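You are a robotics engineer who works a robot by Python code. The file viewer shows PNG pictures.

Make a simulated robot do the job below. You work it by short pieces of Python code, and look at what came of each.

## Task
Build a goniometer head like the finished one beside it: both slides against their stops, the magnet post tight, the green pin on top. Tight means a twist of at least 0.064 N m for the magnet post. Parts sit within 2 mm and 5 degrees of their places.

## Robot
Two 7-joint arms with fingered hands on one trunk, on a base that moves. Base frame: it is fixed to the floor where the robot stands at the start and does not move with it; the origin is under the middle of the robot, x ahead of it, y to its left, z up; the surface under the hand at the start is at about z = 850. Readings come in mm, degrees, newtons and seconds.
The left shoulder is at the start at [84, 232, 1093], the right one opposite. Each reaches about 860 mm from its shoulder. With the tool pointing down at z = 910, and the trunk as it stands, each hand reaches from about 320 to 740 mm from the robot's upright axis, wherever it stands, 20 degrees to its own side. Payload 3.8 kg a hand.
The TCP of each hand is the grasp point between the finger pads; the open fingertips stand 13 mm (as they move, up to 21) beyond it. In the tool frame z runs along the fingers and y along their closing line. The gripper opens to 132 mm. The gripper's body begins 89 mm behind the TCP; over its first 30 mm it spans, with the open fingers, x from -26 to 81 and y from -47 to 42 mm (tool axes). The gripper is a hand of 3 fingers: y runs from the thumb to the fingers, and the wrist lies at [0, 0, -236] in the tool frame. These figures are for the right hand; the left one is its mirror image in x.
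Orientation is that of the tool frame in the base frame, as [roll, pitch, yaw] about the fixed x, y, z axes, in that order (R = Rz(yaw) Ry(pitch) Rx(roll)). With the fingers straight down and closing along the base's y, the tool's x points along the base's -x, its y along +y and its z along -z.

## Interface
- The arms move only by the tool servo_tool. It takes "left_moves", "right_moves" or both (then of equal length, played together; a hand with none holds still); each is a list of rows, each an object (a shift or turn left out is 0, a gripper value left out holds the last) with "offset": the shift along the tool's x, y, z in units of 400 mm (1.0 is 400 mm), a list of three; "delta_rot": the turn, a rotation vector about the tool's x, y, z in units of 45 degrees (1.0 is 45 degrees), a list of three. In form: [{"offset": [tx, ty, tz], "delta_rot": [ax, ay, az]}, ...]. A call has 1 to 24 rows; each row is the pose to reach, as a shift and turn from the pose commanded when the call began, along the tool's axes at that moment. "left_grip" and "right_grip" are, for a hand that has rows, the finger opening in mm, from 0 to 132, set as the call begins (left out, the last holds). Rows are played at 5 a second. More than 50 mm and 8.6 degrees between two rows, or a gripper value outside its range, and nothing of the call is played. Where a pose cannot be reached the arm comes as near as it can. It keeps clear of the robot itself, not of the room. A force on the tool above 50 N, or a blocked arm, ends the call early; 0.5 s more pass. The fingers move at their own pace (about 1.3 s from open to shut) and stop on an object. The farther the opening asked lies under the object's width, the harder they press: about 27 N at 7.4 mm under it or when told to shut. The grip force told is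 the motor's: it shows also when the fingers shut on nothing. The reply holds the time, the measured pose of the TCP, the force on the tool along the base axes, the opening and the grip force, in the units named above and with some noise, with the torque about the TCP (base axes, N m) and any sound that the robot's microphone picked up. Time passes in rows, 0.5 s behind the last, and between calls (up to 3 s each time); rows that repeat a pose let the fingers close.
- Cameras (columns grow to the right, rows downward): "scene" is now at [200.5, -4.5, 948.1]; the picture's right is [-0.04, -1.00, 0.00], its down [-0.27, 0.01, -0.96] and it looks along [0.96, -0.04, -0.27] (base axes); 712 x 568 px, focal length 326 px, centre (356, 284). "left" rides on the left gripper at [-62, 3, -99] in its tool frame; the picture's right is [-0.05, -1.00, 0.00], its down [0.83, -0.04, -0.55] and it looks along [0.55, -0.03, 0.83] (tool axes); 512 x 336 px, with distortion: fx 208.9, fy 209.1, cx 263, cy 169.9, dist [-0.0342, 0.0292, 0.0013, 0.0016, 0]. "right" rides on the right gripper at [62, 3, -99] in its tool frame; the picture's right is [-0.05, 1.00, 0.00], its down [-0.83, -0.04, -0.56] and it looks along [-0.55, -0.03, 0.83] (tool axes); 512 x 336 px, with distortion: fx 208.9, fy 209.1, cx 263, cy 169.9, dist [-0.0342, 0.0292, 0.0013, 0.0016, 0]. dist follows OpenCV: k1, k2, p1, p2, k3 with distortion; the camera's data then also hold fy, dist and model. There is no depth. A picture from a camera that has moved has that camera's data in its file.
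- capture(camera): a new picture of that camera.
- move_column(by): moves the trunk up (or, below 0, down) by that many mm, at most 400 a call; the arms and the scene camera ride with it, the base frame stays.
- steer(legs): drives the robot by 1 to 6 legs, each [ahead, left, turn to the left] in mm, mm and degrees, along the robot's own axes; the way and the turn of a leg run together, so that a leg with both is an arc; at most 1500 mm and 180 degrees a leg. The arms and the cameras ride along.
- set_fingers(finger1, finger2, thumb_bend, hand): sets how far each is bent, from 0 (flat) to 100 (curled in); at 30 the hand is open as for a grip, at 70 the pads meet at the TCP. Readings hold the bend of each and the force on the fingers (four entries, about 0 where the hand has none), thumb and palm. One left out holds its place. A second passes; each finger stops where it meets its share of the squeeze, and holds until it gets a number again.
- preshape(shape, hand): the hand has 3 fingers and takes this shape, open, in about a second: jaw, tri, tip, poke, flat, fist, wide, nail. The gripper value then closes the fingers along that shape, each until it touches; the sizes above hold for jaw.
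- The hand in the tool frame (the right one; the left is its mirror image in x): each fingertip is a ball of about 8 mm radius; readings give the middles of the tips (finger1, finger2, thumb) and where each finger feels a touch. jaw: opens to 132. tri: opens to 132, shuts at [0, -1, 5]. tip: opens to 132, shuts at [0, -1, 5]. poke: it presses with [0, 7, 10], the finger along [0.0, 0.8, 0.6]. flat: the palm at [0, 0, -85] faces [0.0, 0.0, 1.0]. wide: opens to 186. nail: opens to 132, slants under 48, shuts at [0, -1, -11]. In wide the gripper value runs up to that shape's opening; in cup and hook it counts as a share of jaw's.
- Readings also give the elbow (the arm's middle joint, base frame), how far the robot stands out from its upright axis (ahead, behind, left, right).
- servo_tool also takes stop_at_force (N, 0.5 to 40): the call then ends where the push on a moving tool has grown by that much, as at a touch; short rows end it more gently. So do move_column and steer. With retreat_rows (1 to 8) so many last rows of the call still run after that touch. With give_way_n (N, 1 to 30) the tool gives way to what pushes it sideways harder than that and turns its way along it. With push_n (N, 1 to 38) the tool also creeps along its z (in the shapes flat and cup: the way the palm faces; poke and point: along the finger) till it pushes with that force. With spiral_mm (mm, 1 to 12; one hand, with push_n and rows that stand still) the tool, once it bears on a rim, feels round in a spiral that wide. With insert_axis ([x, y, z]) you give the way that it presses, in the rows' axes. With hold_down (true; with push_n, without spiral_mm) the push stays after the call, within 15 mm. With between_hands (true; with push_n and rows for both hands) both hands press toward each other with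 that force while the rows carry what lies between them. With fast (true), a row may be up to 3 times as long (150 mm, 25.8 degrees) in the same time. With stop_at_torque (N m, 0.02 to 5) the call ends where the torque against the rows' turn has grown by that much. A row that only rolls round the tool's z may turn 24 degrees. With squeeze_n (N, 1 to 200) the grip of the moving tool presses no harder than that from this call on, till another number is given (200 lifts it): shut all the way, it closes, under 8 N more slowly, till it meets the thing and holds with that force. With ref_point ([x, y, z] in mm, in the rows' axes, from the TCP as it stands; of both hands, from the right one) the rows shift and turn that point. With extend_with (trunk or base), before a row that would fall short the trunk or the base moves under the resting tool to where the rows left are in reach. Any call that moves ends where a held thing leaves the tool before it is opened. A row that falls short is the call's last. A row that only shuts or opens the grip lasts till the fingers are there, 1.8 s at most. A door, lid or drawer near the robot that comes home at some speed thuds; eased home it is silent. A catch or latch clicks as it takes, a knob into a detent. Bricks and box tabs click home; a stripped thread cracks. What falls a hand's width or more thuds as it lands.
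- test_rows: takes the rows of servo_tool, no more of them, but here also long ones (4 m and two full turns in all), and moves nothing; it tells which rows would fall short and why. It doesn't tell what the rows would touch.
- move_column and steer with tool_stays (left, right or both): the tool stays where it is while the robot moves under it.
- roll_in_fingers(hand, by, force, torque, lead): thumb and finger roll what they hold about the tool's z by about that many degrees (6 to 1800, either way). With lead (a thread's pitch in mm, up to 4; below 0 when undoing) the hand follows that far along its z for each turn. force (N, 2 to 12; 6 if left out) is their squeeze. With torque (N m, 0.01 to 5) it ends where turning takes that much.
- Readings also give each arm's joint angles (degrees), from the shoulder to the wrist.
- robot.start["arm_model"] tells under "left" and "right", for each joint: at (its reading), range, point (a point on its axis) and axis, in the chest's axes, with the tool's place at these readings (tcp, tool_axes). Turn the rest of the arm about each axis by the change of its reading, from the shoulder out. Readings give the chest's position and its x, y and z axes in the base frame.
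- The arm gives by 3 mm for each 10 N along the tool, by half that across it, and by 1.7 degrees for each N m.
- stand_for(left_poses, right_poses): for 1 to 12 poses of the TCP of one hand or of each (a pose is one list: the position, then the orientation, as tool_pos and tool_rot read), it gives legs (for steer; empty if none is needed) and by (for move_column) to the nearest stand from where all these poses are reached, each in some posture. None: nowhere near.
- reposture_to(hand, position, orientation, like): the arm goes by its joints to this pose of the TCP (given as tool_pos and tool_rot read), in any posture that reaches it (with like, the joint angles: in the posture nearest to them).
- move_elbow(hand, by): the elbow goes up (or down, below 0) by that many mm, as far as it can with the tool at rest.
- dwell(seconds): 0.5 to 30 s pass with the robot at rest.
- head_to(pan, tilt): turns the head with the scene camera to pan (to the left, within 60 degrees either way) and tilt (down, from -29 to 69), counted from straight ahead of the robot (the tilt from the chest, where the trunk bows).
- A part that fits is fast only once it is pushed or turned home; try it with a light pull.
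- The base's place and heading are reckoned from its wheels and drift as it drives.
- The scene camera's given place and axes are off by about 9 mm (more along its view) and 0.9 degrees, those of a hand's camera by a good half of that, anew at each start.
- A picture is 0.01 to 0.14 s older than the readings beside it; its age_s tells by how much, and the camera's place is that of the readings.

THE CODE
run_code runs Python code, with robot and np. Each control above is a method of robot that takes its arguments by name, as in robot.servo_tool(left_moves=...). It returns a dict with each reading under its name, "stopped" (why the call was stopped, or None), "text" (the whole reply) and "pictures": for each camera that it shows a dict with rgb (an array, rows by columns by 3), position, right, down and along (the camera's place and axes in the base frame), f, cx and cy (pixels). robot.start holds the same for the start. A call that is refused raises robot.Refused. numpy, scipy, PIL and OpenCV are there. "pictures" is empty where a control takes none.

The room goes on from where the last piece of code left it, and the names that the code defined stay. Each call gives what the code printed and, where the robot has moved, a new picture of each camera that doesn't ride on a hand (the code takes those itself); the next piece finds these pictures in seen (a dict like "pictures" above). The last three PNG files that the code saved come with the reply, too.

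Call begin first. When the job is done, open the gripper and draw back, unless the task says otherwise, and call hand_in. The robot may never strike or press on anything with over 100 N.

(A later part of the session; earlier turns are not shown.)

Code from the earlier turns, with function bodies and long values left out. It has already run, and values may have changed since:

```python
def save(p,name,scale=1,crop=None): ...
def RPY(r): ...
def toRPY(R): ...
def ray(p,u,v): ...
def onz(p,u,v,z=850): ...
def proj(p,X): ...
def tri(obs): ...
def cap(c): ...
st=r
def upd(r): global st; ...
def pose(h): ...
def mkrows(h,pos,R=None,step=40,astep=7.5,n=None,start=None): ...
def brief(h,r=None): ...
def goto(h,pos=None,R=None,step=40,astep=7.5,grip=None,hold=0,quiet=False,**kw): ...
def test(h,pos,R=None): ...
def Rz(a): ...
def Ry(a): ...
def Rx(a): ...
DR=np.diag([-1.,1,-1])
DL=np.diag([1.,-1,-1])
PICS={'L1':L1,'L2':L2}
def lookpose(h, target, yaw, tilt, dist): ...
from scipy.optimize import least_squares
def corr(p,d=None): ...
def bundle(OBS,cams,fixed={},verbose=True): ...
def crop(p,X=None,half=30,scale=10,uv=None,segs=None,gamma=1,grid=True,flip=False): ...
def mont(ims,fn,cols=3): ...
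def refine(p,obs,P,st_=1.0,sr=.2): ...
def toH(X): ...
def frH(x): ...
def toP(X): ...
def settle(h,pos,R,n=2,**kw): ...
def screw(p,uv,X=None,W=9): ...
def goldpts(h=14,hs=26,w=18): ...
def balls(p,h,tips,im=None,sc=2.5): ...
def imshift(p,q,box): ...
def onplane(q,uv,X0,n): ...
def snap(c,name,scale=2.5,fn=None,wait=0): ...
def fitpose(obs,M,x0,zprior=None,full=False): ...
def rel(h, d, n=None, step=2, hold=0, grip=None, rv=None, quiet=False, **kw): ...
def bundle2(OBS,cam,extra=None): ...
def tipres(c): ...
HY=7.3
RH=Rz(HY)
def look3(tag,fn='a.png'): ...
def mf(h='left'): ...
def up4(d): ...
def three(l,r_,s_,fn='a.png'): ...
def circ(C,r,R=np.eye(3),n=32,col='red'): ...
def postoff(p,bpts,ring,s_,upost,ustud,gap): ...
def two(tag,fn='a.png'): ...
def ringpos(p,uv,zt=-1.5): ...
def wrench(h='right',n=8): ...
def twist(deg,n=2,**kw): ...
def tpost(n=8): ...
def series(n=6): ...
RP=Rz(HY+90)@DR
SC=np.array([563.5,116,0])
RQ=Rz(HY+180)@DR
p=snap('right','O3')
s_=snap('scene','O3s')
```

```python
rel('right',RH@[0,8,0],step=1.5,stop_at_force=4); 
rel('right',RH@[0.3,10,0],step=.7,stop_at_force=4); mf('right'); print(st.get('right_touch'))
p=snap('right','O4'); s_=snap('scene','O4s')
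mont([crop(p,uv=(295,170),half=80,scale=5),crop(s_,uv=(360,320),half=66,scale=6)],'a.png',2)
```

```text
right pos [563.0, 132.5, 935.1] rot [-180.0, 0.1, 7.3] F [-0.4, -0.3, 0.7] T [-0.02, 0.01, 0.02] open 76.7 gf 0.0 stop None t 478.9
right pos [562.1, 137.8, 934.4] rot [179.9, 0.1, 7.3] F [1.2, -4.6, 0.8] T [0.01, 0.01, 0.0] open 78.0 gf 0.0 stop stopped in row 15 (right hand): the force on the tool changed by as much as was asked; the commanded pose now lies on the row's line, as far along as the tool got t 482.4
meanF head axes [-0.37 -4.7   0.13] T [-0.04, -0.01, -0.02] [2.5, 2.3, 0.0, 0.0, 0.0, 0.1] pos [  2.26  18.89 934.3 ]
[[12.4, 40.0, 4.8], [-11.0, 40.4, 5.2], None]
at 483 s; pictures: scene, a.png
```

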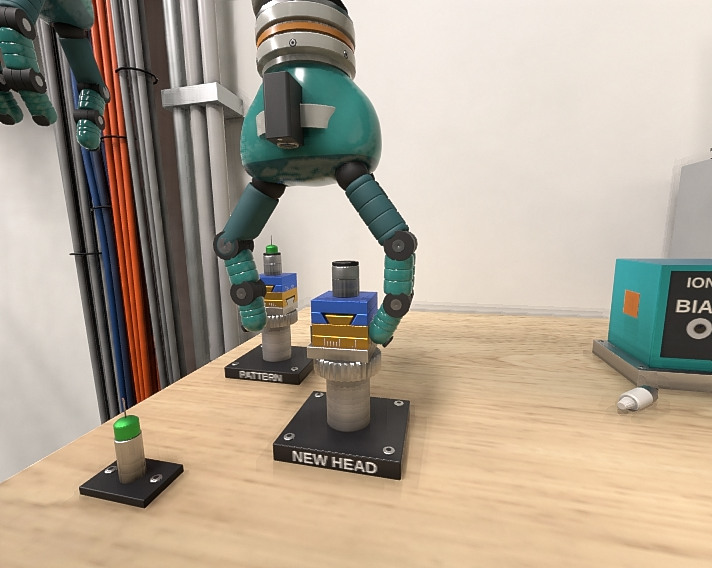

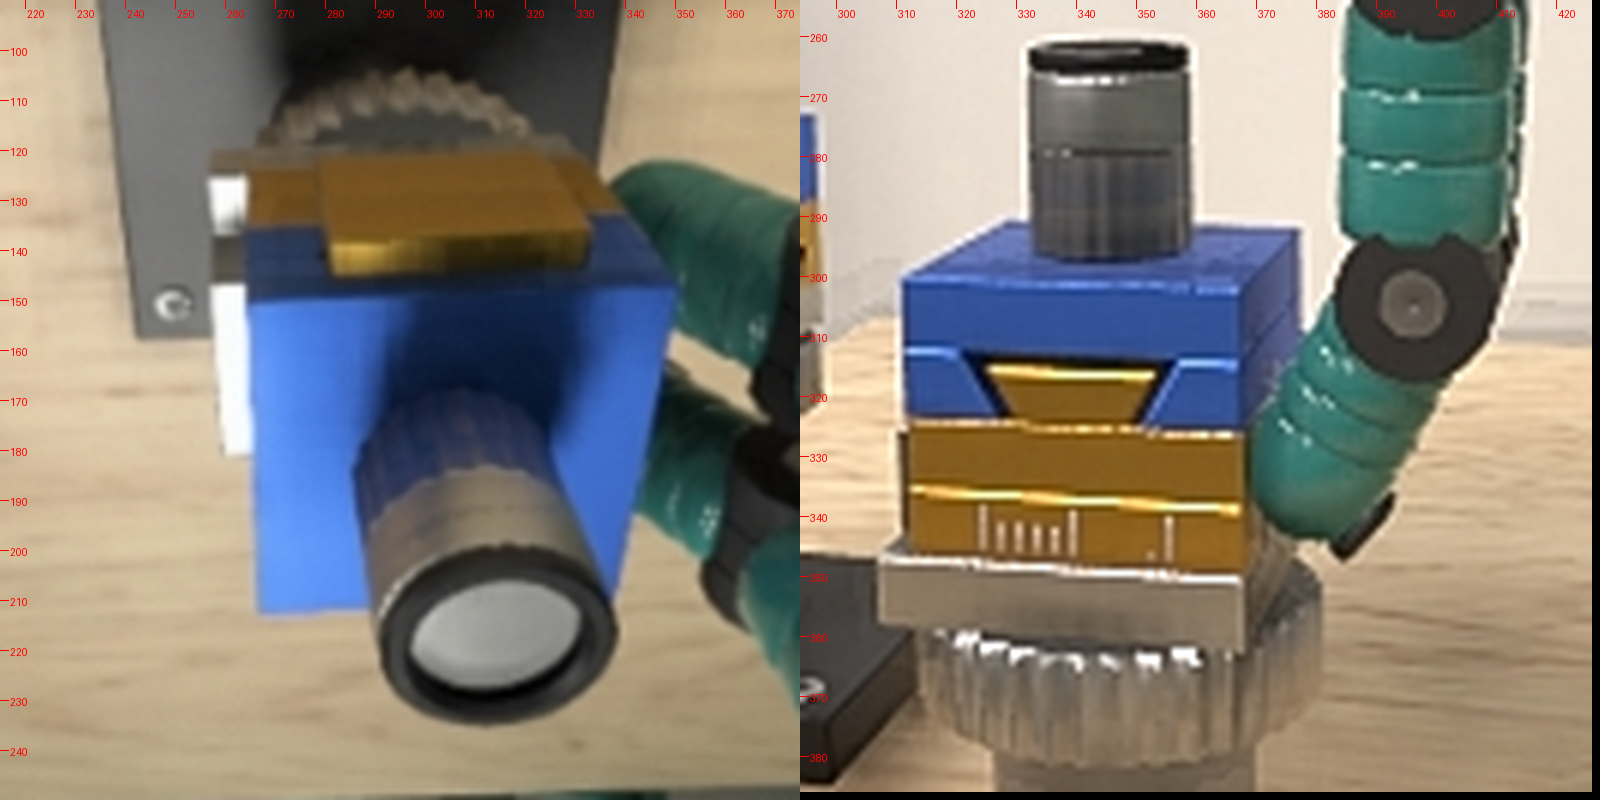

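```python
rel('right',RH@[0,-12,0],step=2)
rel('right',[0,0,80],step=10)
goto('right',[560,-100,1040],Rz(HY+90)@DR,step=25,grip=132)
upd(robot.preshape(shape='tip',hand='left'))
PN=np.array([478,216.5,890])
goto('left',[500,260,1030],Rz(-70)@DL,step=25,grip=50)
goto('left',PN+[0,8,60],Rz(-83)@DL,step=15,hold=2); snap('left','P1',wait=.6)
goto('left',PN+[8,0,55],Rz(-150)@DL,step=15,hold=2); snap('left','P2',wait=.6)
print(st['left_joint angles'],st['left_elbow'])
upd(robot.head_to(pan=48,tilt=22)); s_=snap('scene','P2s')
mont([crop(PICS['P1'],PN,half=32,scale=10),crop(PICS['P2'],PN,half=32,scale=10),crop(s_,PN,half=40,scale=8)],'a.png',2)
```

```text
right pos [562.2, 127.6, 934.9] rot [-179.9, 0.1, 7.3] F [0.7, -0.1, 0.5] T [0.05, 0.0, 0.02] open 76.3 gf 0.0 stop None t 484.6
right pos [562.1, 127.3, 1015.0] rot [-179.9, 0.1, 7.3] F [0.6, -0.7, -0.5] T [0.01, 0.0, 0.0] open 76.4 gf 0.1 stop None t 486.7
right pos [562.6, -100.5, 1037.4] rot [-179.5, 0.4, -83.0] F [0.1, 0.6, 0.1] T [-0.02, 0.0, 0.01] open 131.8 gf 0.0 stop None t 489.5
left pos [499.7, 259.2, 1030.9] rot [-179.8, 0.0, -70.1] F [0.0, -0.6, 0.5] T [0.02, -0.01, 0.02] open 52.2 gf 5.9 stop None t 492.2
left pos [476.5, 225.4, 949.5] rot [179.8, 0.2, -82.8] F [-0.4, 0.5, -0.3] T [-0.01, 0.03, -0.01] open 50.2 gf 0.0 stop None t 494.7
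left pos [487.1, 216.4, 944.6] rot [-179.7, 0.1, -150.0] F [0.5, 0.8, 0.5] T [-0.02, -0.01, 0.0] open 50.2 gf 0.1 stop None t 497.6
[83.6, 80.0, -32.7, 143.1, -72.1, 102.6, 25.4] [435.0, 504.7, 1107.2]
at 500 s; pictures: scene, a.png
```

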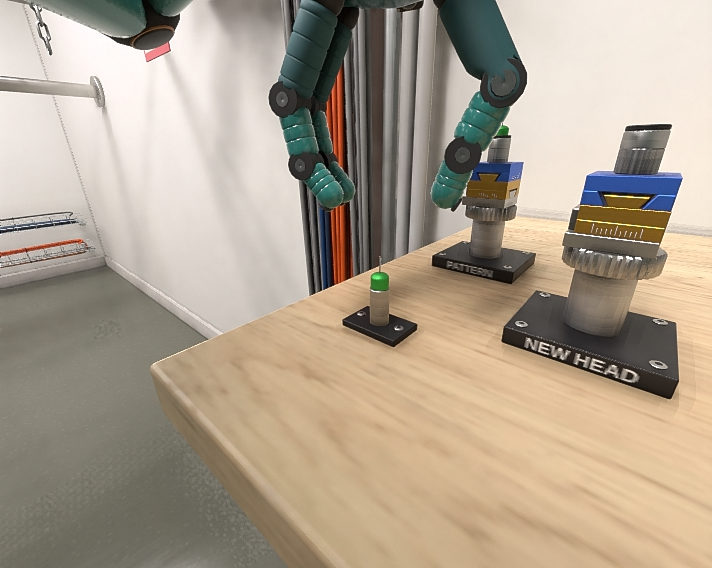

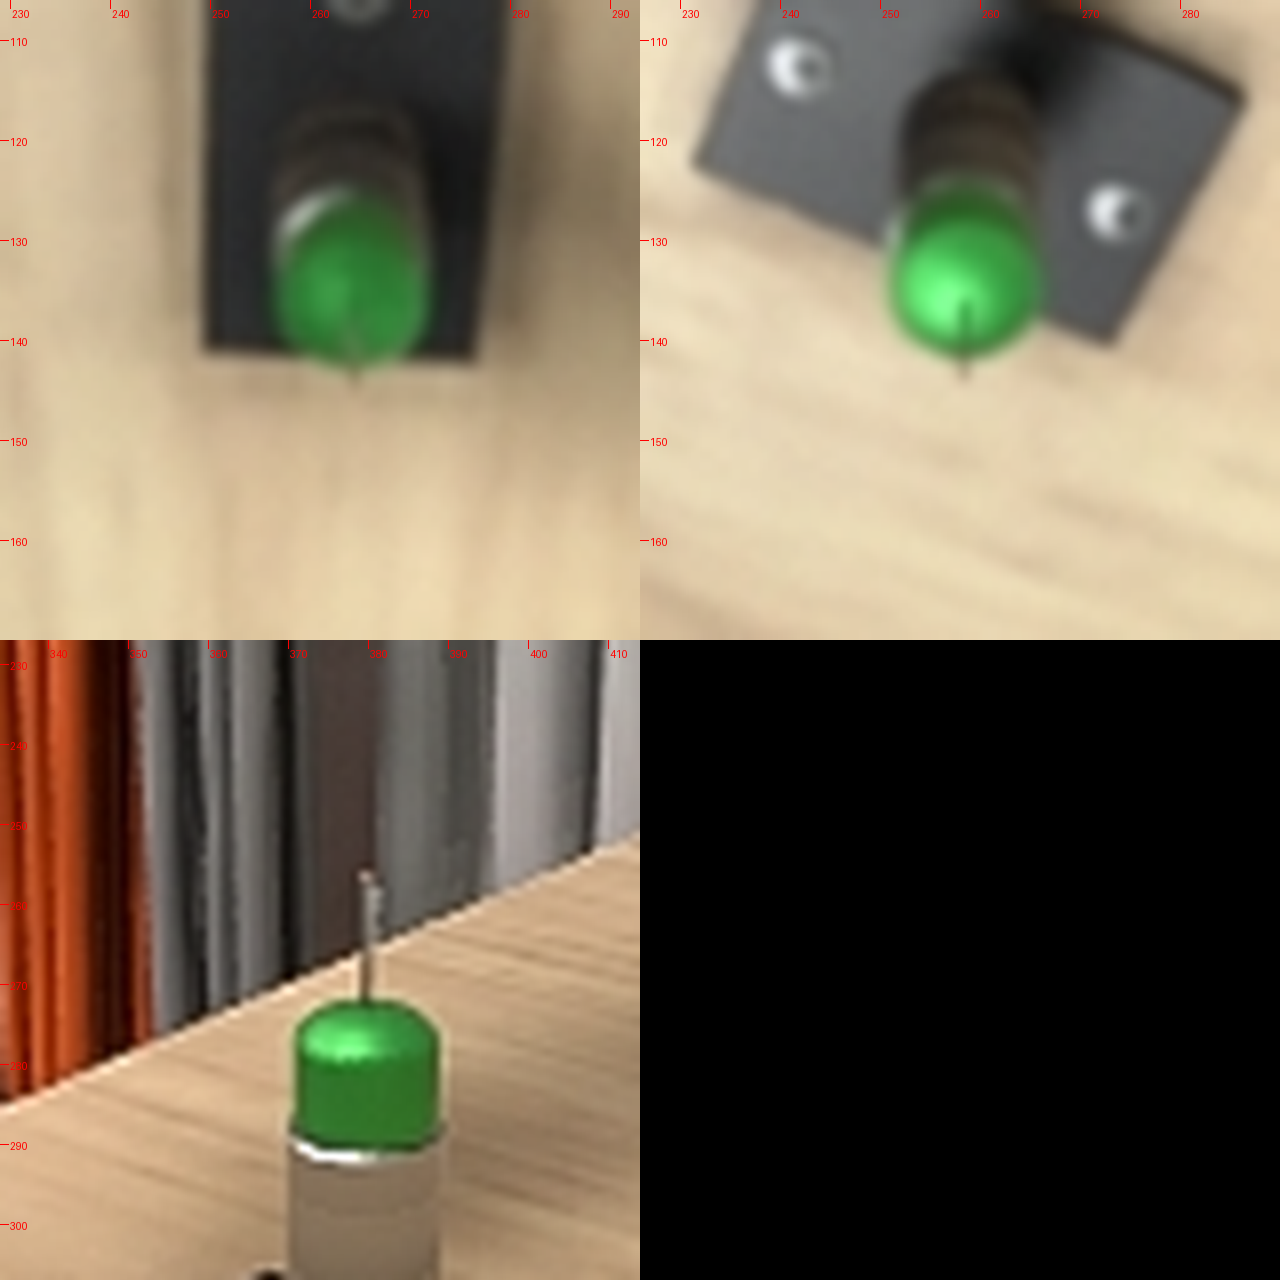

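```python
X,e=tri([(corr(PICS['P1']),264.5,143.8),(corr(PICS['P2']),258.5,143.6)]); print('needle tip',X,e)
X2,e=tri([(corr(PICS['P1']),264.3,136.5),(corr(PICS['P2']),258.6,136.2)]); print('needle foot',X2,e)
qs=corr(PICS['P2s']); n=qs['along']*[1,1,0]; n/=np.linalg.norm(n)
for nm,uv in dict(tip=(379.8,256.5),foot=(379.8,273),shoulderL=(370.9,277),shoulderR=(389,277),botL=(370.9,287.7),botR=(389,287.7)).items(): print(nm,onplane(qs,uv,X2,n))
test('left',[478,216,892],Rz(-150)@DL); test('left',[478,216,892],Rz(-83)@DL)
test('right',[478,216,892],Rz(97)@DR); test('right',[478,216,892],Rz(140)@DR)
```

```text
needle tip [480.6  217.94 903.74] [array([-0.4,  0.7]), array([-0.4, -0.7])]
needle foot [480.52 217.94 891.19] [array([-0.4,  0.7]), array([-0.4, -0.7])]
tip [482.85 215.82 896.  ]
foot [483.08 215.62 884.75]
shoulderL [478.81 219.49 881.96]
shoulderR [487.61 211.5  881.96]
botL [478.91 219.41 874.35]
botR [487.82 211.31 874.35]
left hand would fall short: row 6, 7, 8, 9, 10, 11, 12 (row 6: joint 4, 6 at its end (1 is at the shoulder); short by 6.0 mm and 1.0 degrees; another posture of the arm reaches the last pose; with extend_with the robot looks for a place from which the rows are in reach)
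left fingertips at the last pose, as now bent (base frame): [[472.0, 250.0, 887.0], [452.0, 238.0, 887.0], [495.0, 186.0, 888.0]]
left hand would fall short: row 6, 7, 8, 9, 10, 11, 12 (row 6: joint 4, 6 at its end (1 is at the shoulder); short by 6.0 mm and 5.0 degrees; another posture of the arm reaches the last pose; with extend_with the robot looks for a place from which the rows are in reach)
left fingertips at the last pose, as now bent (base frame): [[444.0, 224.0, 887.0], [448.0, 200.0, 887.0], [512.0, 220.0, 888.0]]
right hand would fall short: row 10, 11, 12 (row 10: the arm would meet the other arm; short by 24.0 mm and 0.0 degrees; no clear posture reaches the last pose from here; it does with the base 100.0 mm ahead and 0.0 to the left; it does with the tool turned by [4.0, -30.0, 0.0] degrees about the base axes; with extend_with the robot looks for a place from which the rows are in reach)
right fingertips at the last pose, as now bent (base frame): [[404.0, 194.0, 887.0], [401.0, 217.0, 887.0], [550.0, 224.0, 889.0]]
right hand would fall short: row 10, 11, 12 (row 10: the arm would meet the other arm; short by 24.0 mm and 3.0 degrees; the last pose is in reach with the trunk moved by -250.0 mm; with extend_with the robot looks for a place from which the rows are in reach)
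right fingertips at the last pose, as now bent (base frame): [[437.0, 150.0, 887.0], [419.0, 166.0, 887.0], [524.0, 272.0, 889.0]]
at 500 s; pictures: scene
```

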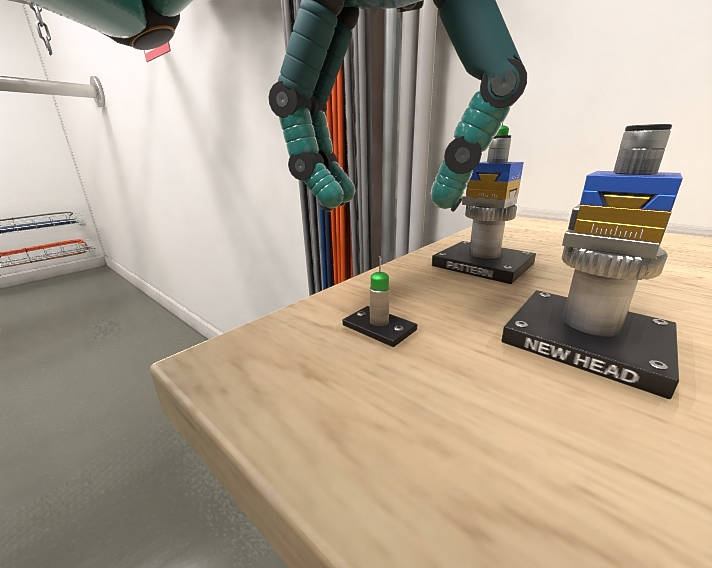

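```python
goto('left',[505,225,1010],Rz(-135)@DL,step=15)
r=upd(robot.steer(legs=[[-70,0,0]],stop_at_force=10)); brief('left'); print(st['robot x, y, heading'])
test('left',[480,218,890],Rz(-135)@DL); test('left',[563,116,980],Rz(-72)@DL)
goto('left',[484,221,940],Rz(-135)@DL,step=15,hold=2,grip=34)
upd(robot.head_to(pan=40,tilt=16))
p=snap('left','P3',wait=.6); s_=snap('scene','P3s'); print(st['left_joint angles'],p['tool'][0],p['tips'])
mont([crop(p,uv=(262,145),half=40,scale=10),crop(s_,PN+[0,0,15],half=50,scale=8)],'a.png',2)
```

```text
left pos [505.7, 225.8, 1011.3] rot [179.9, -0.2, -135.3] F [-0.4, -0.2, 0.7] T [0.03, 0.04, -0.01] open 50.2 gf 0.0 stop None t 501.0
left pos [431.8, 226.3, 1012.8] rot [180.0, -0.2, -135.3] F [-0.4, 0.4, -0.2] T [0.0, 0.0, 0.03] open 50.2 gf 0.1 stop None t 502.8
[97.9, 2.6, -0.0]
every row is in reach
left fingertips at the last pose, as now bent (base frame): [[467.0, 250.0, 884.0], [450.0, 232.0, 884.0], [506.0, 194.0, 885.0]]
every row is in reach
left fingertips at the last pose, as now bent (base frame): [[530.0, 117.0, 974.0], [538.0, 95.0, 974.0], [597.0, 127.0, 975.0]]
left pos [487.2, 222.4, 939.9] rot [179.9, -0.3, -135.3] F [0.0, 0.7, -0.2] T [-0.01, -0.01, 0.02] open 34.4 gf 0.0 stop None t 504.5
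[89.2, 78.8, -44.8, 129.4, -78.5, 100.3, 28.2] [485.33 223.54 939.18] [[-11.6, 24.5, 5.6], [12.4, 25.6, 5.2], [0.6, -25.8, 3.2]]
at 506 s; pictures: scene, a.png
```

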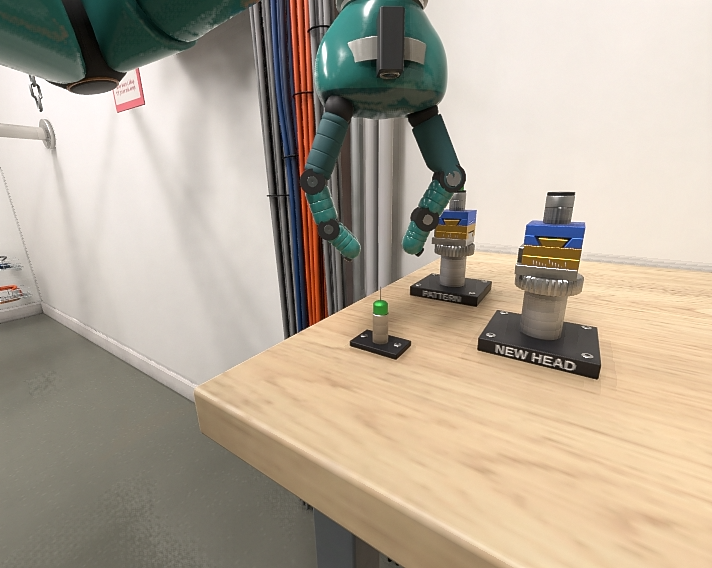

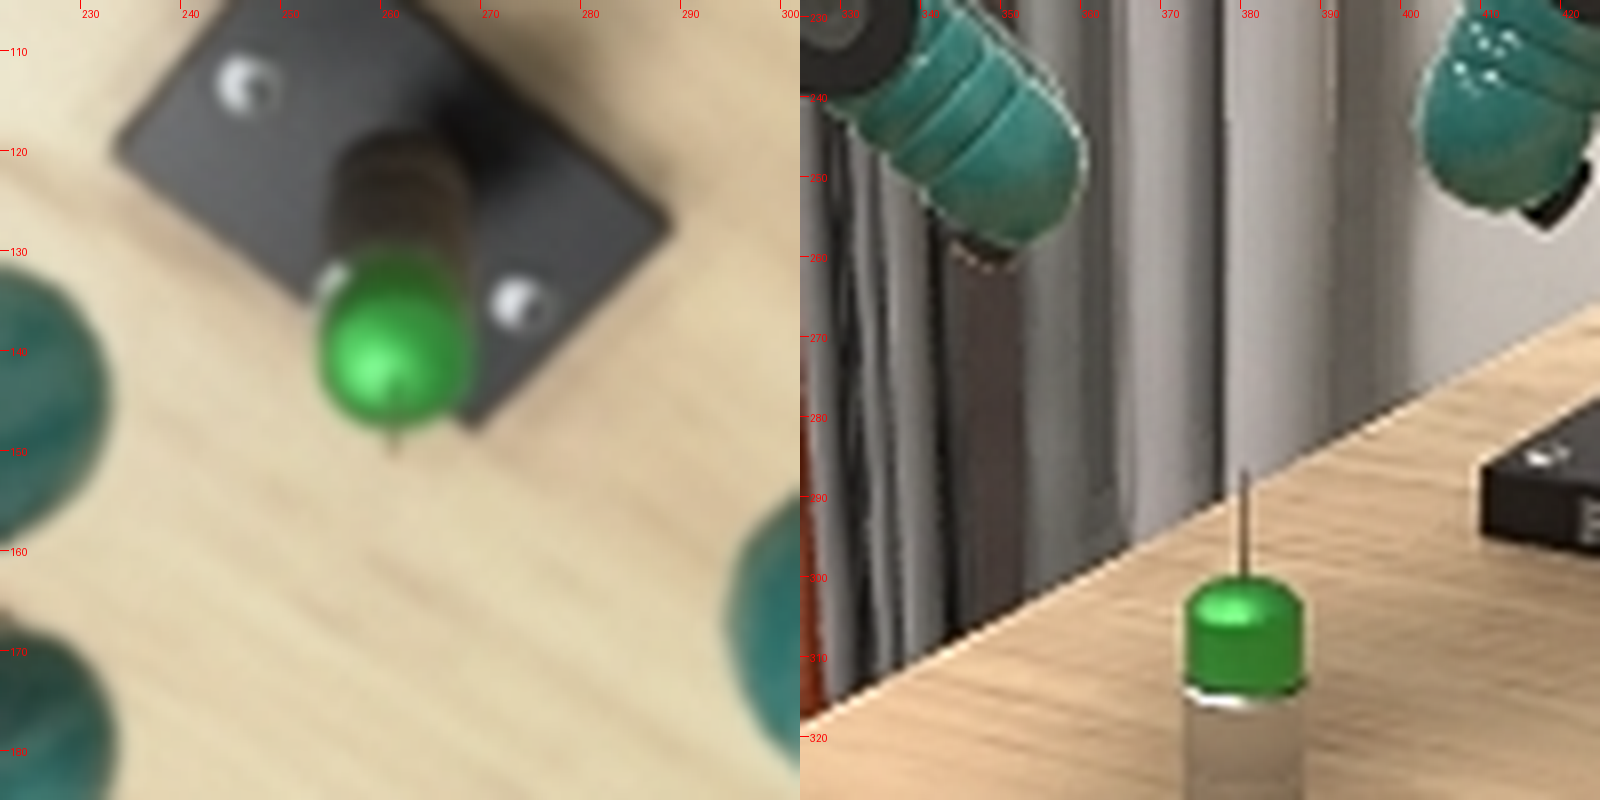

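```python
t,Rt=p['tool']; c=onz(corr(p),261.6,143.3,889); print(c,Rt.T@(c-t))
hs=[onz(corr(p),*uv,857) for uv in [(246.8,113.5),(274.5,135.5)]]; print(hs,np.mean(hs,0))
c=(c+np.mean(hs,0))/2; ct=Rt.T@(c-t)
d=Rt@[ct[0],ct[1]-3,0]; d[2]=900-t[2]
rel('left',d,step=4,hold=2,stop_at_force=3)
p=snap('left','P4',wait=.8); s_=snap('scene','P4s'); print(p['tool'][0],p['tips'])
t,Rt=p['tool']
mont([crop(p,uv=(262,160),half=45,scale=9,segs=[(t+Rt@[0,3,-20],t+Rt@[0,3,40])]),crop(s_,uv=(380,300),half=40,scale=10)],'a.png',2)
```

```text
[477.84 216.98 889.  ] [ 9.71  0.47 50.22]
[array([476.58, 234.87, 857.  ]), array([480.8 , 202.64, 857.  ])] [478.69 218.75 857.  ]
left pos [481.2, 213.1, 898.3] rot [179.9, -0.2, -135.3] F [-0.2, -0.6, 0.2] T [-0.02, 0.02, 0.0] open 34.4 gf 0.0 stop None t 508.9
[481.76 213.13 899.37] [[-11.6, 24.5, 5.6], [12.4, 25.6, 5.2], [0.6, -25.8, 3.2]]
at 510 s; pictures: scene, a.png
```

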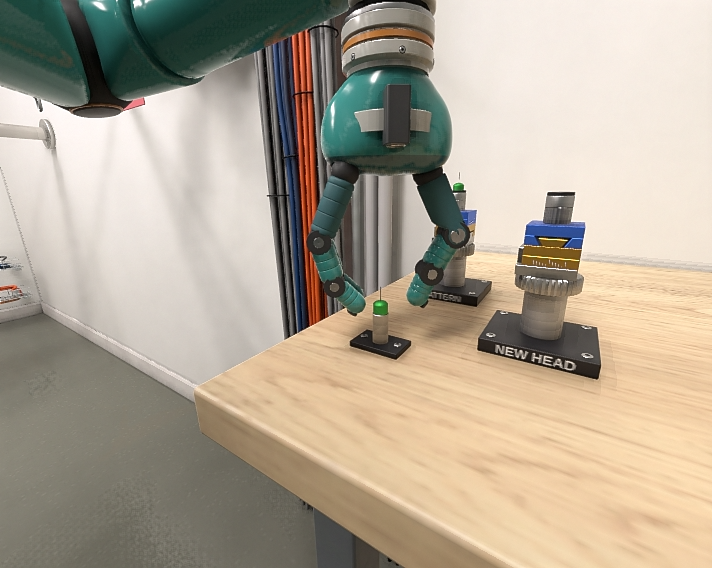

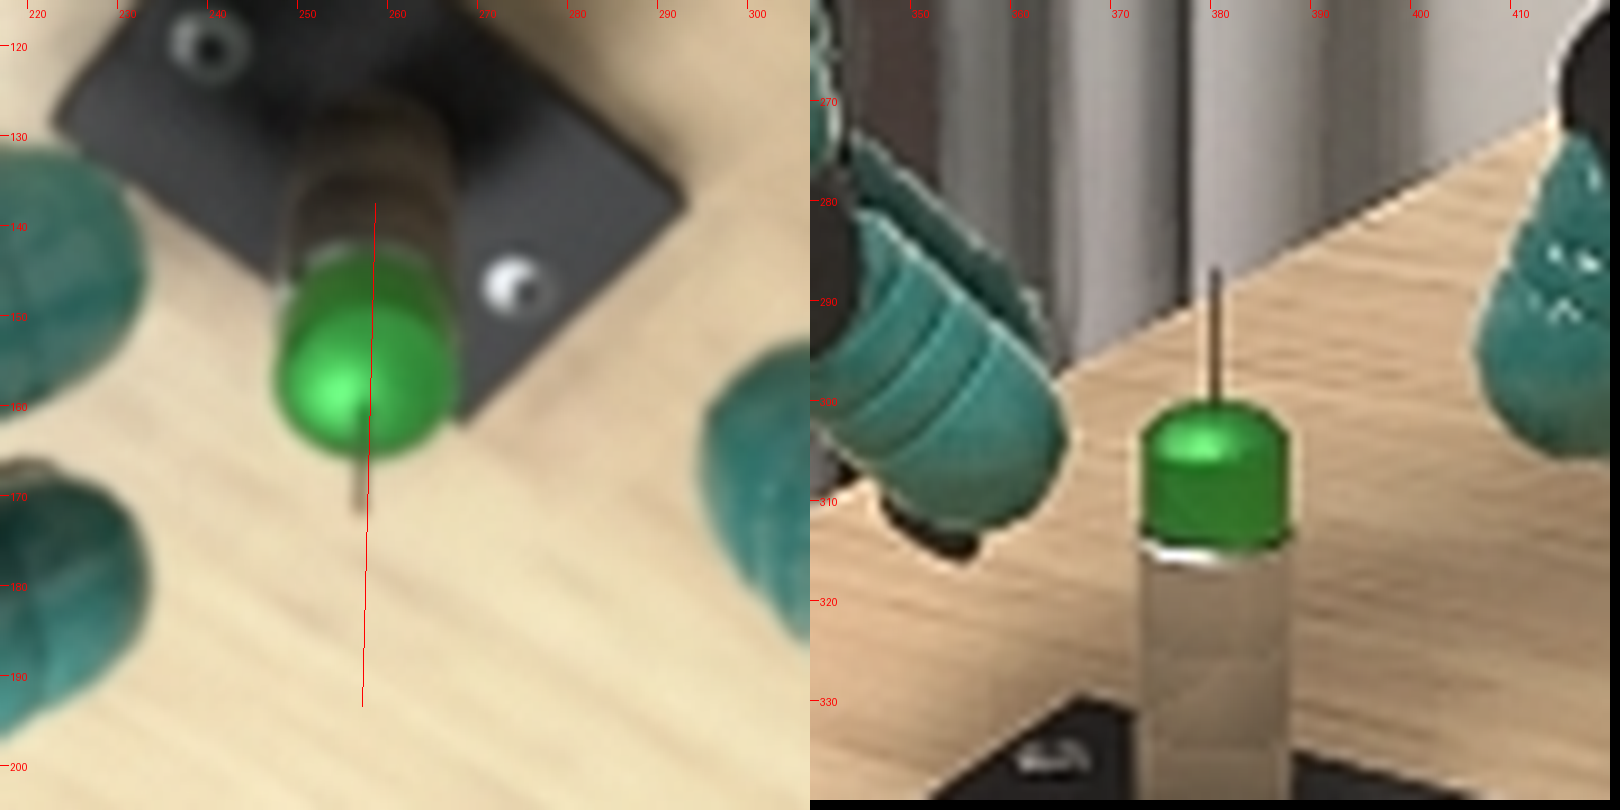

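```python
def tie(s_,Xs,uvs):
    f=lambda d: np.r_[(proj(corr(s_,np.r_[0,0,0,d]),np.array(Xs))-np.array(uvs)).ravel(),d[2]*2]
    s=least_squares(f,np.zeros(3)); print('tie',s.x,s.fun); return corr(s_,np.r_[0,0,0,s.x])
qs=tie(s_,[t+Rt@[0,-25.8,3.8],t+Rt@[12,25,5.2]],[(415.7,296.5),(356.5,303.8)])
for a,b in [((257.3,160),(380.5,300.8)),((256.8,172),(380.5,286.8))]:
    X,e=tri([(corr(p),*a),(qs,*b)]); print(Rt.T@(X-t),X,e)
Xf=tri([(corr(p),257.3,160),(qs,380.5,300.8)])[0]
n=qs['along']*[1,1,0]; n/=np.linalg.norm(n)
for nm,uv in dict(shoulder=(373,304),bot=(373,313),botR=(388,313)).items(): print(nm,Rt.T@(onplane(qs,uv,Xf,n)-t))
hs=[onz(corr(p),*uv,856.5) for uv in [(240.3,120),(274.2,147)]]; print(np.linalg.norm(hs[0]-hs[1]),Rt.T@(np.mean(hs,0)-t))
```

```text
tie [ 1.3  -0.67 -0.01] [ 1.38 -0.24 -1.42  0.23 -0.03]
[-1.56  3.52  7.37] [480.34 216.7  892.  ] [array([-0., -0.]), array([ 0., -0.])]
[-1.37  3.66 -4.33] [480.17 216.7  903.7 ] [array([-0.2, -0. ]), array([ 0.1, -0. ])]
shoulder [-2.02  9.51 10.06]
bot [-2.06  9.41 17.74]
botR [-1.16 -2.73 17.76]
32.02509654276465 [-1.4   3.65 42.87]
at 510 s; pictures: none, as the robot has not moved
```

```python
d=Rt@[-1.5,0.2,7.5]
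rel('left',d,step=1.5,hold=2,stop_at_force=2.5)
rel('left',[0,0,0],n=1,hold=3,grip=16,squeeze_n=3)
p=snap('left','P5',wait=.8); s_=snap('scene','P5s'); print(p['tool'][0],p['tips'],st.get('left_touch'))
t,Rt=p['tool']
def capsegs(t,Rt,c=(0,3.6,10.3)):
    c=np.array(c); return circ(t+Rt@c,6,Rt,col='yellow')+circ(t+Rt@(c-[0,0,7.7]),6,Rt)+[(t+Rt@(c-[0,0,10.6]),t+Rt@(c-[0,0,22.3]),'blue')]
mont([crop(p,uv=(262,165),half=40,scale=10,segs=capsegs(t,Rt)),crop(s_,uv=(380,300),half=33,scale=12)],'a.png',2)
```

```text
left pos [483.2, 214.6, 892.4] rot [179.9, -0.2, -135.3] F [0.6, -0.1, 0.0] T [0.01, 0.02, -0.01] open 34.4 gf 0.1 stop None t 511.6
left pos [483.3, 215.7, 891.8] rot [179.9, -0.2, -135.3] F [0.2, -0.1, -0.8] T [0.01, -0.02, 0.02] open 17.6 gf 0.0 stop None t 513.1
[481.44 216.02 892.18] [[-12.4, 15.9, 5.2], [11.9, 16.1, 5.1], [0.7, -16.8, 3.9]] None
at 514 s; pictures: scene, a.png
```

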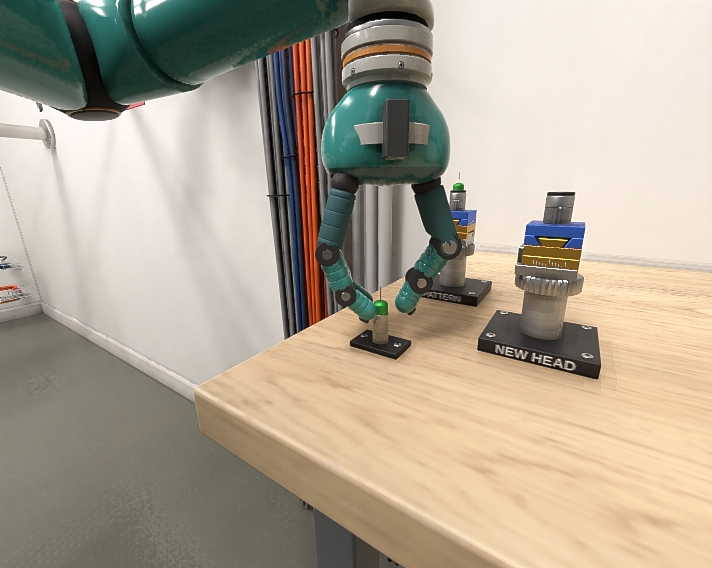

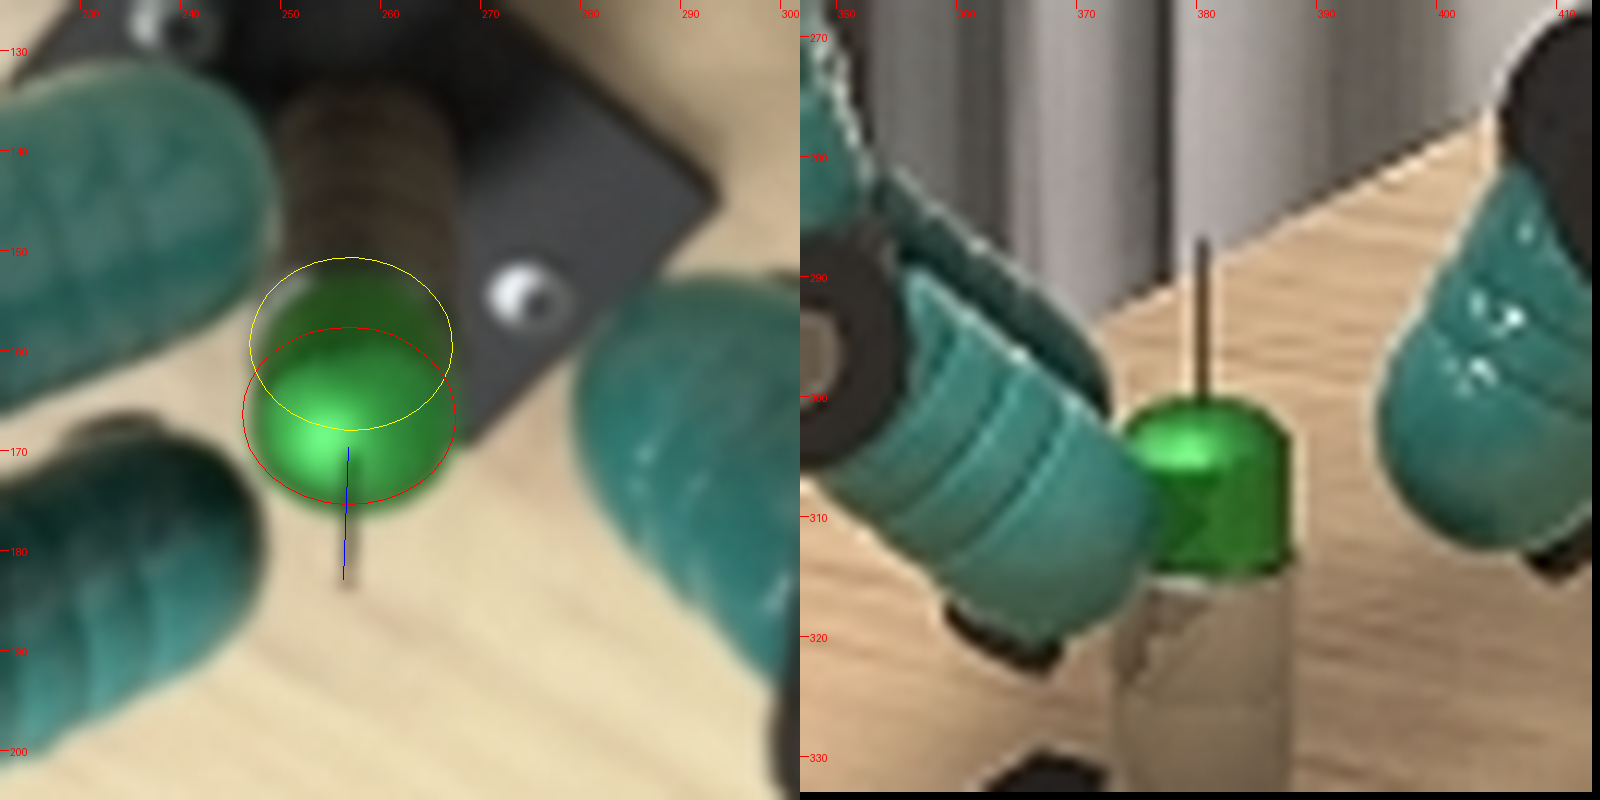

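```python
rel('left',Rt@[1.0,0,1.2],n=1,hold=2)
p=snap('left','P6',wait=.8); s_=snap('scene','P6s'); print(p['tool'][0],p['tips'],st.get('left_touch'))
t,Rt=p['tool']
mont([crop(p,uv=(262,165),half=40,scale=10,segs=capsegs(t,Rt,(0,3.6,9.6))),crop(s_,uv=(380,300),half=33,scale=12)],'a.png',2)
```

```text
left pos [481.1, 212.3, 891.9] rot [179.9, -0.2, -135.3] F [-0.7, 0.1, -0.2] T [0.0, -0.03, -0.03] open 17.6 gf 0.0 stop None t 514.8
[480.78 214.87 890.84] [[-12.4, 15.9, 5.2], [11.9, 16.1, 5.1], [0.7, -16.8, 3.9]] None
at 516 s; pictures: scene, a.png
```

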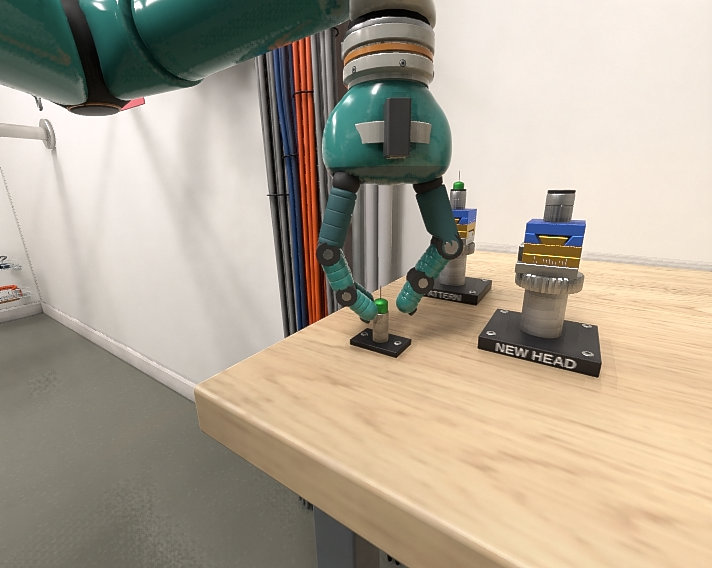

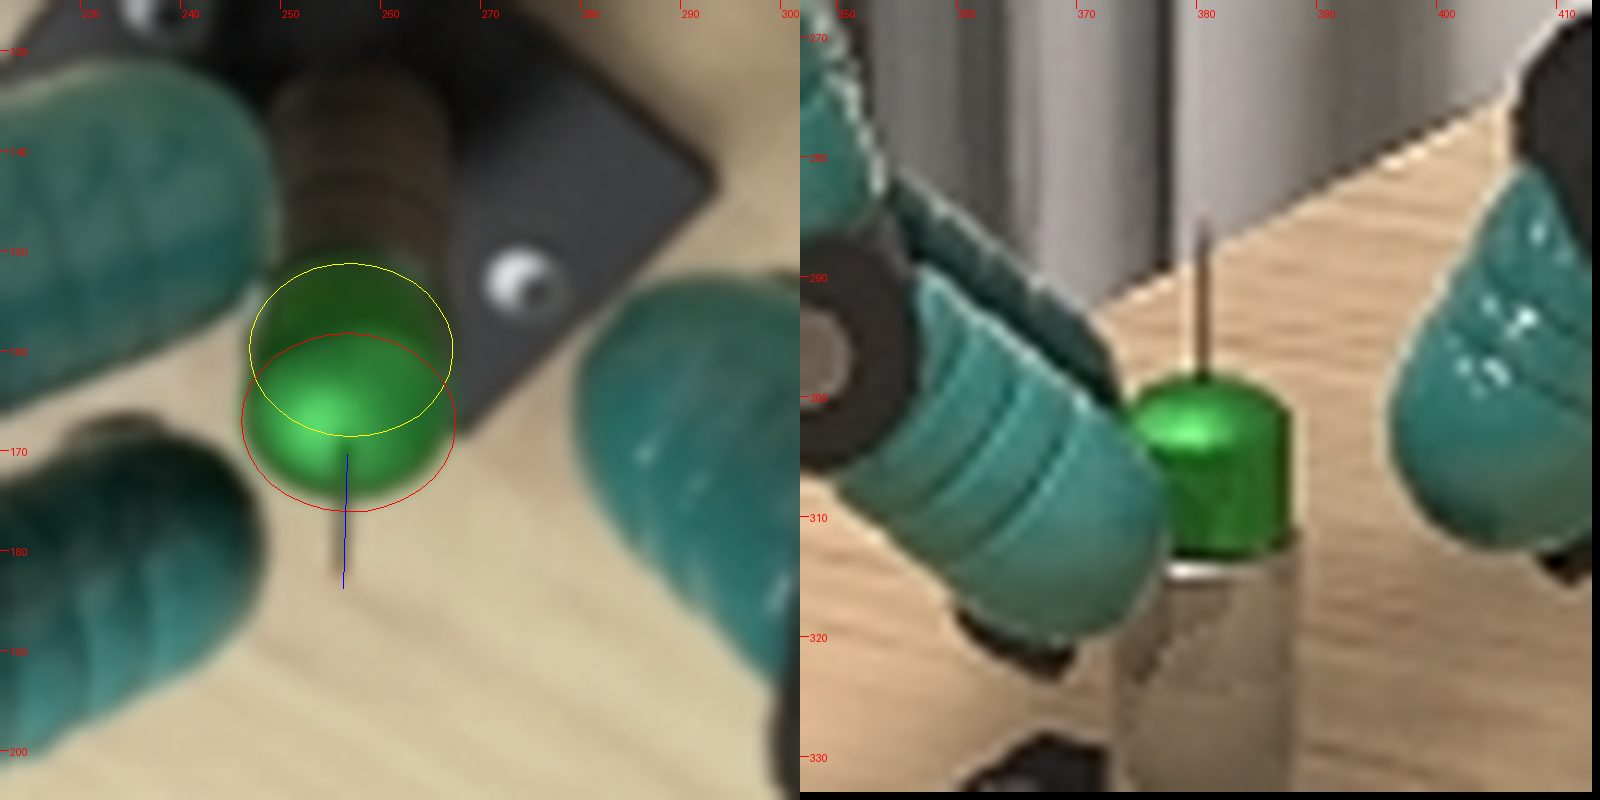

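```python
rel('left',[0,0,0],n=1,hold=4,grip=9,squeeze_n=3); print(st['left_fingertips'],st.get('left_touch'),st['left_finger forces'])
rel('left',[0,0,0],n=1,hold=8,grip=0,squeeze_n=3); print(st['left_fingertips'],st.get('left_touch'),st['left_finger forces'])
p=snap('left','P7',wait=.8); s_=snap('scene','P7s'); print(p['tool'][0],p['tips'],st.get('left_touch'),st['left_finger forces'],st['left_mean force'])
t,Rt=p['tool']
mont([crop(p,uv=(262,165),half=40,scale=10,segs=capsegs(t,Rt,(0,3.6,9.6))),crop(s_,uv=(380,300),half=33,scale=12)],'a.png',2)
```

```text
left pos [481.2, 212.4, 891.8] rot [179.9, -0.2, -135.3] F [0.1, 0.1, 0.0] T [0.02, 0.02, -0.02] open 8.2 gf 0.0 stop None t 517.3
[[-12.2, 13.0, 5.7], [11.7, 13.0, 4.7], [-0.3, -12.8, 4.2]] None [0.0, 0.1, 0.0, 0.0, 0.0, 0.0]
left pos [481.2, 212.5, 891.8] rot [179.9, -0.2, -135.3] F [0.2, 0.1, -0.2] T [0.0, 0.06, 0.01] open 0.0 gf 2.7 stop None t 519.5
[[-11.8, 7.9, 5.8], [12.3, 9.1, 5.6], [0.1, -8.8, 4.6]] [[-6.5, 6.1, 6.1], [6.4, 5.8, 5.8], [1.0, -1.4, 3.9]] [2.9, 2.3, 0.0, 0.1, 3.4, 0.0]
[480.77 214.88 890.84] [[-11.8, 7.9, 5.8], [12.3, 9.1, 5.6], [0.1, -8.8, 4.6]] [[-6.2, 6.7, 6.5], [6.0, 5.9, 5.7], [1.3, -2.0, 4.2]] [2.9, 2.3, 0.1, 0.0, 3.4, 0.0] [-0.1, 0.37, -0.08]
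at 520 s; pictures: scene, a.png
```

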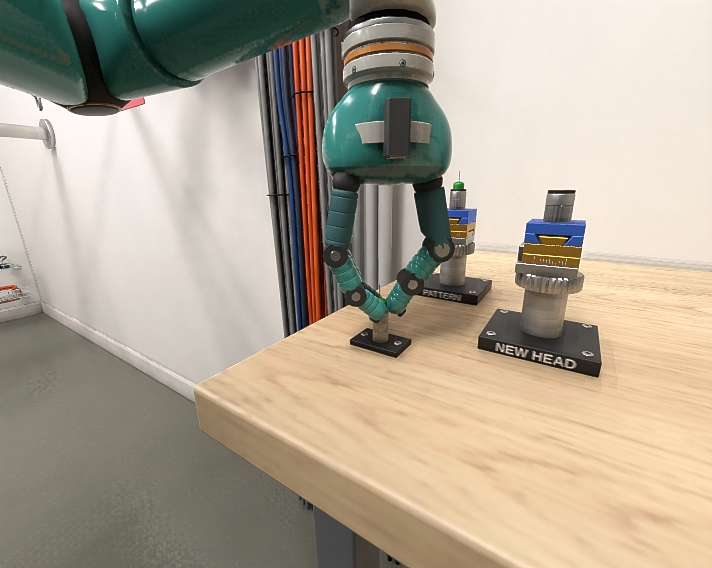

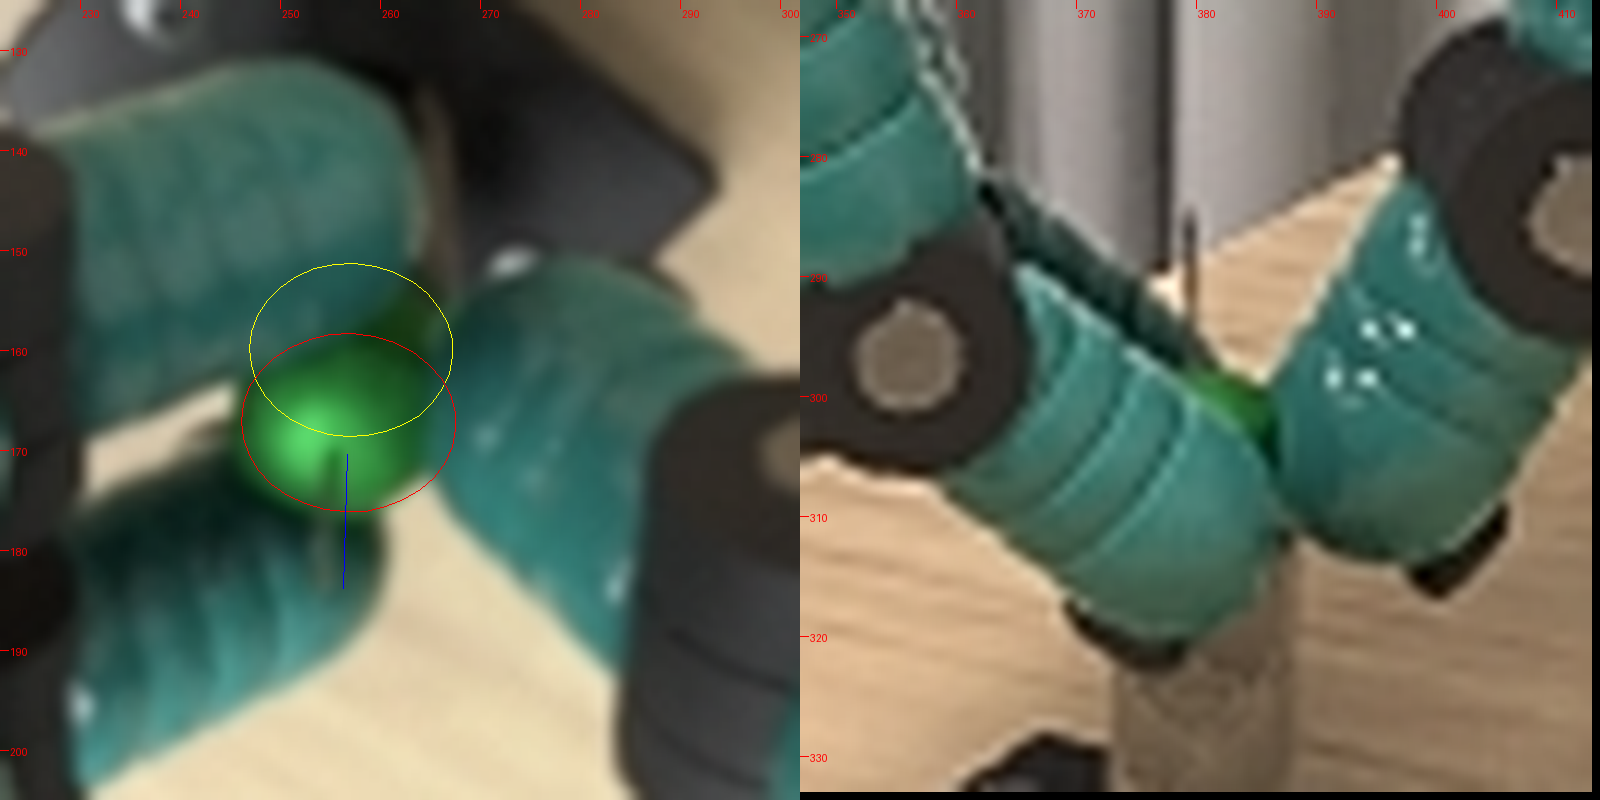

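```python
rel('left',[0,0,0],n=1,hold=5,grip=10,squeeze_n=3); print(st['left_fingertips'],st.get('left_touch'))
rel('left',Rt@[0,0.5,-2.0],n=1,hold=3)
p=snap('left','P8',wait=.8); s_=snap('scene','P8s'); print(p['tool'][0],p['tips'],st.get('left_touch'))
t,Rt=p['tool']
mont([crop(p,uv=(262,165),half=40,scale=10,segs=capsegs(t,Rt,(0,3.6,11.6))),crop(s_,uv=(380,300),half=33,scale=12)],'a.png',2)
```

```text
left pos [481.2, 212.4, 891.8] rot [179.9, -0.2, -135.3] F [-0.8, 0.4, 0.4] T [0.0, -0.01, -0.01] open 9.3 gf 0.1 stop None t 522.1
[[-12.0, 13.3, 4.8], [12.3, 13.3, 4.9], [0.9, -14.0, 3.8]] None
left pos [481.4, 213.2, 892.6] rot [179.9, -0.2, -135.3] F [1.2, -0.2, -0.5] T [0.0, -0.01, 0.0] open 9.3 gf 0.2 stop None t 523.0
[481.51 214.18 892.77] [[-12.0, 13.3, 4.8], [12.3, 13.3, 4.9], [0.9, -14.0, 3.8]] None
at 524 s; pictures: scene, a.png
```

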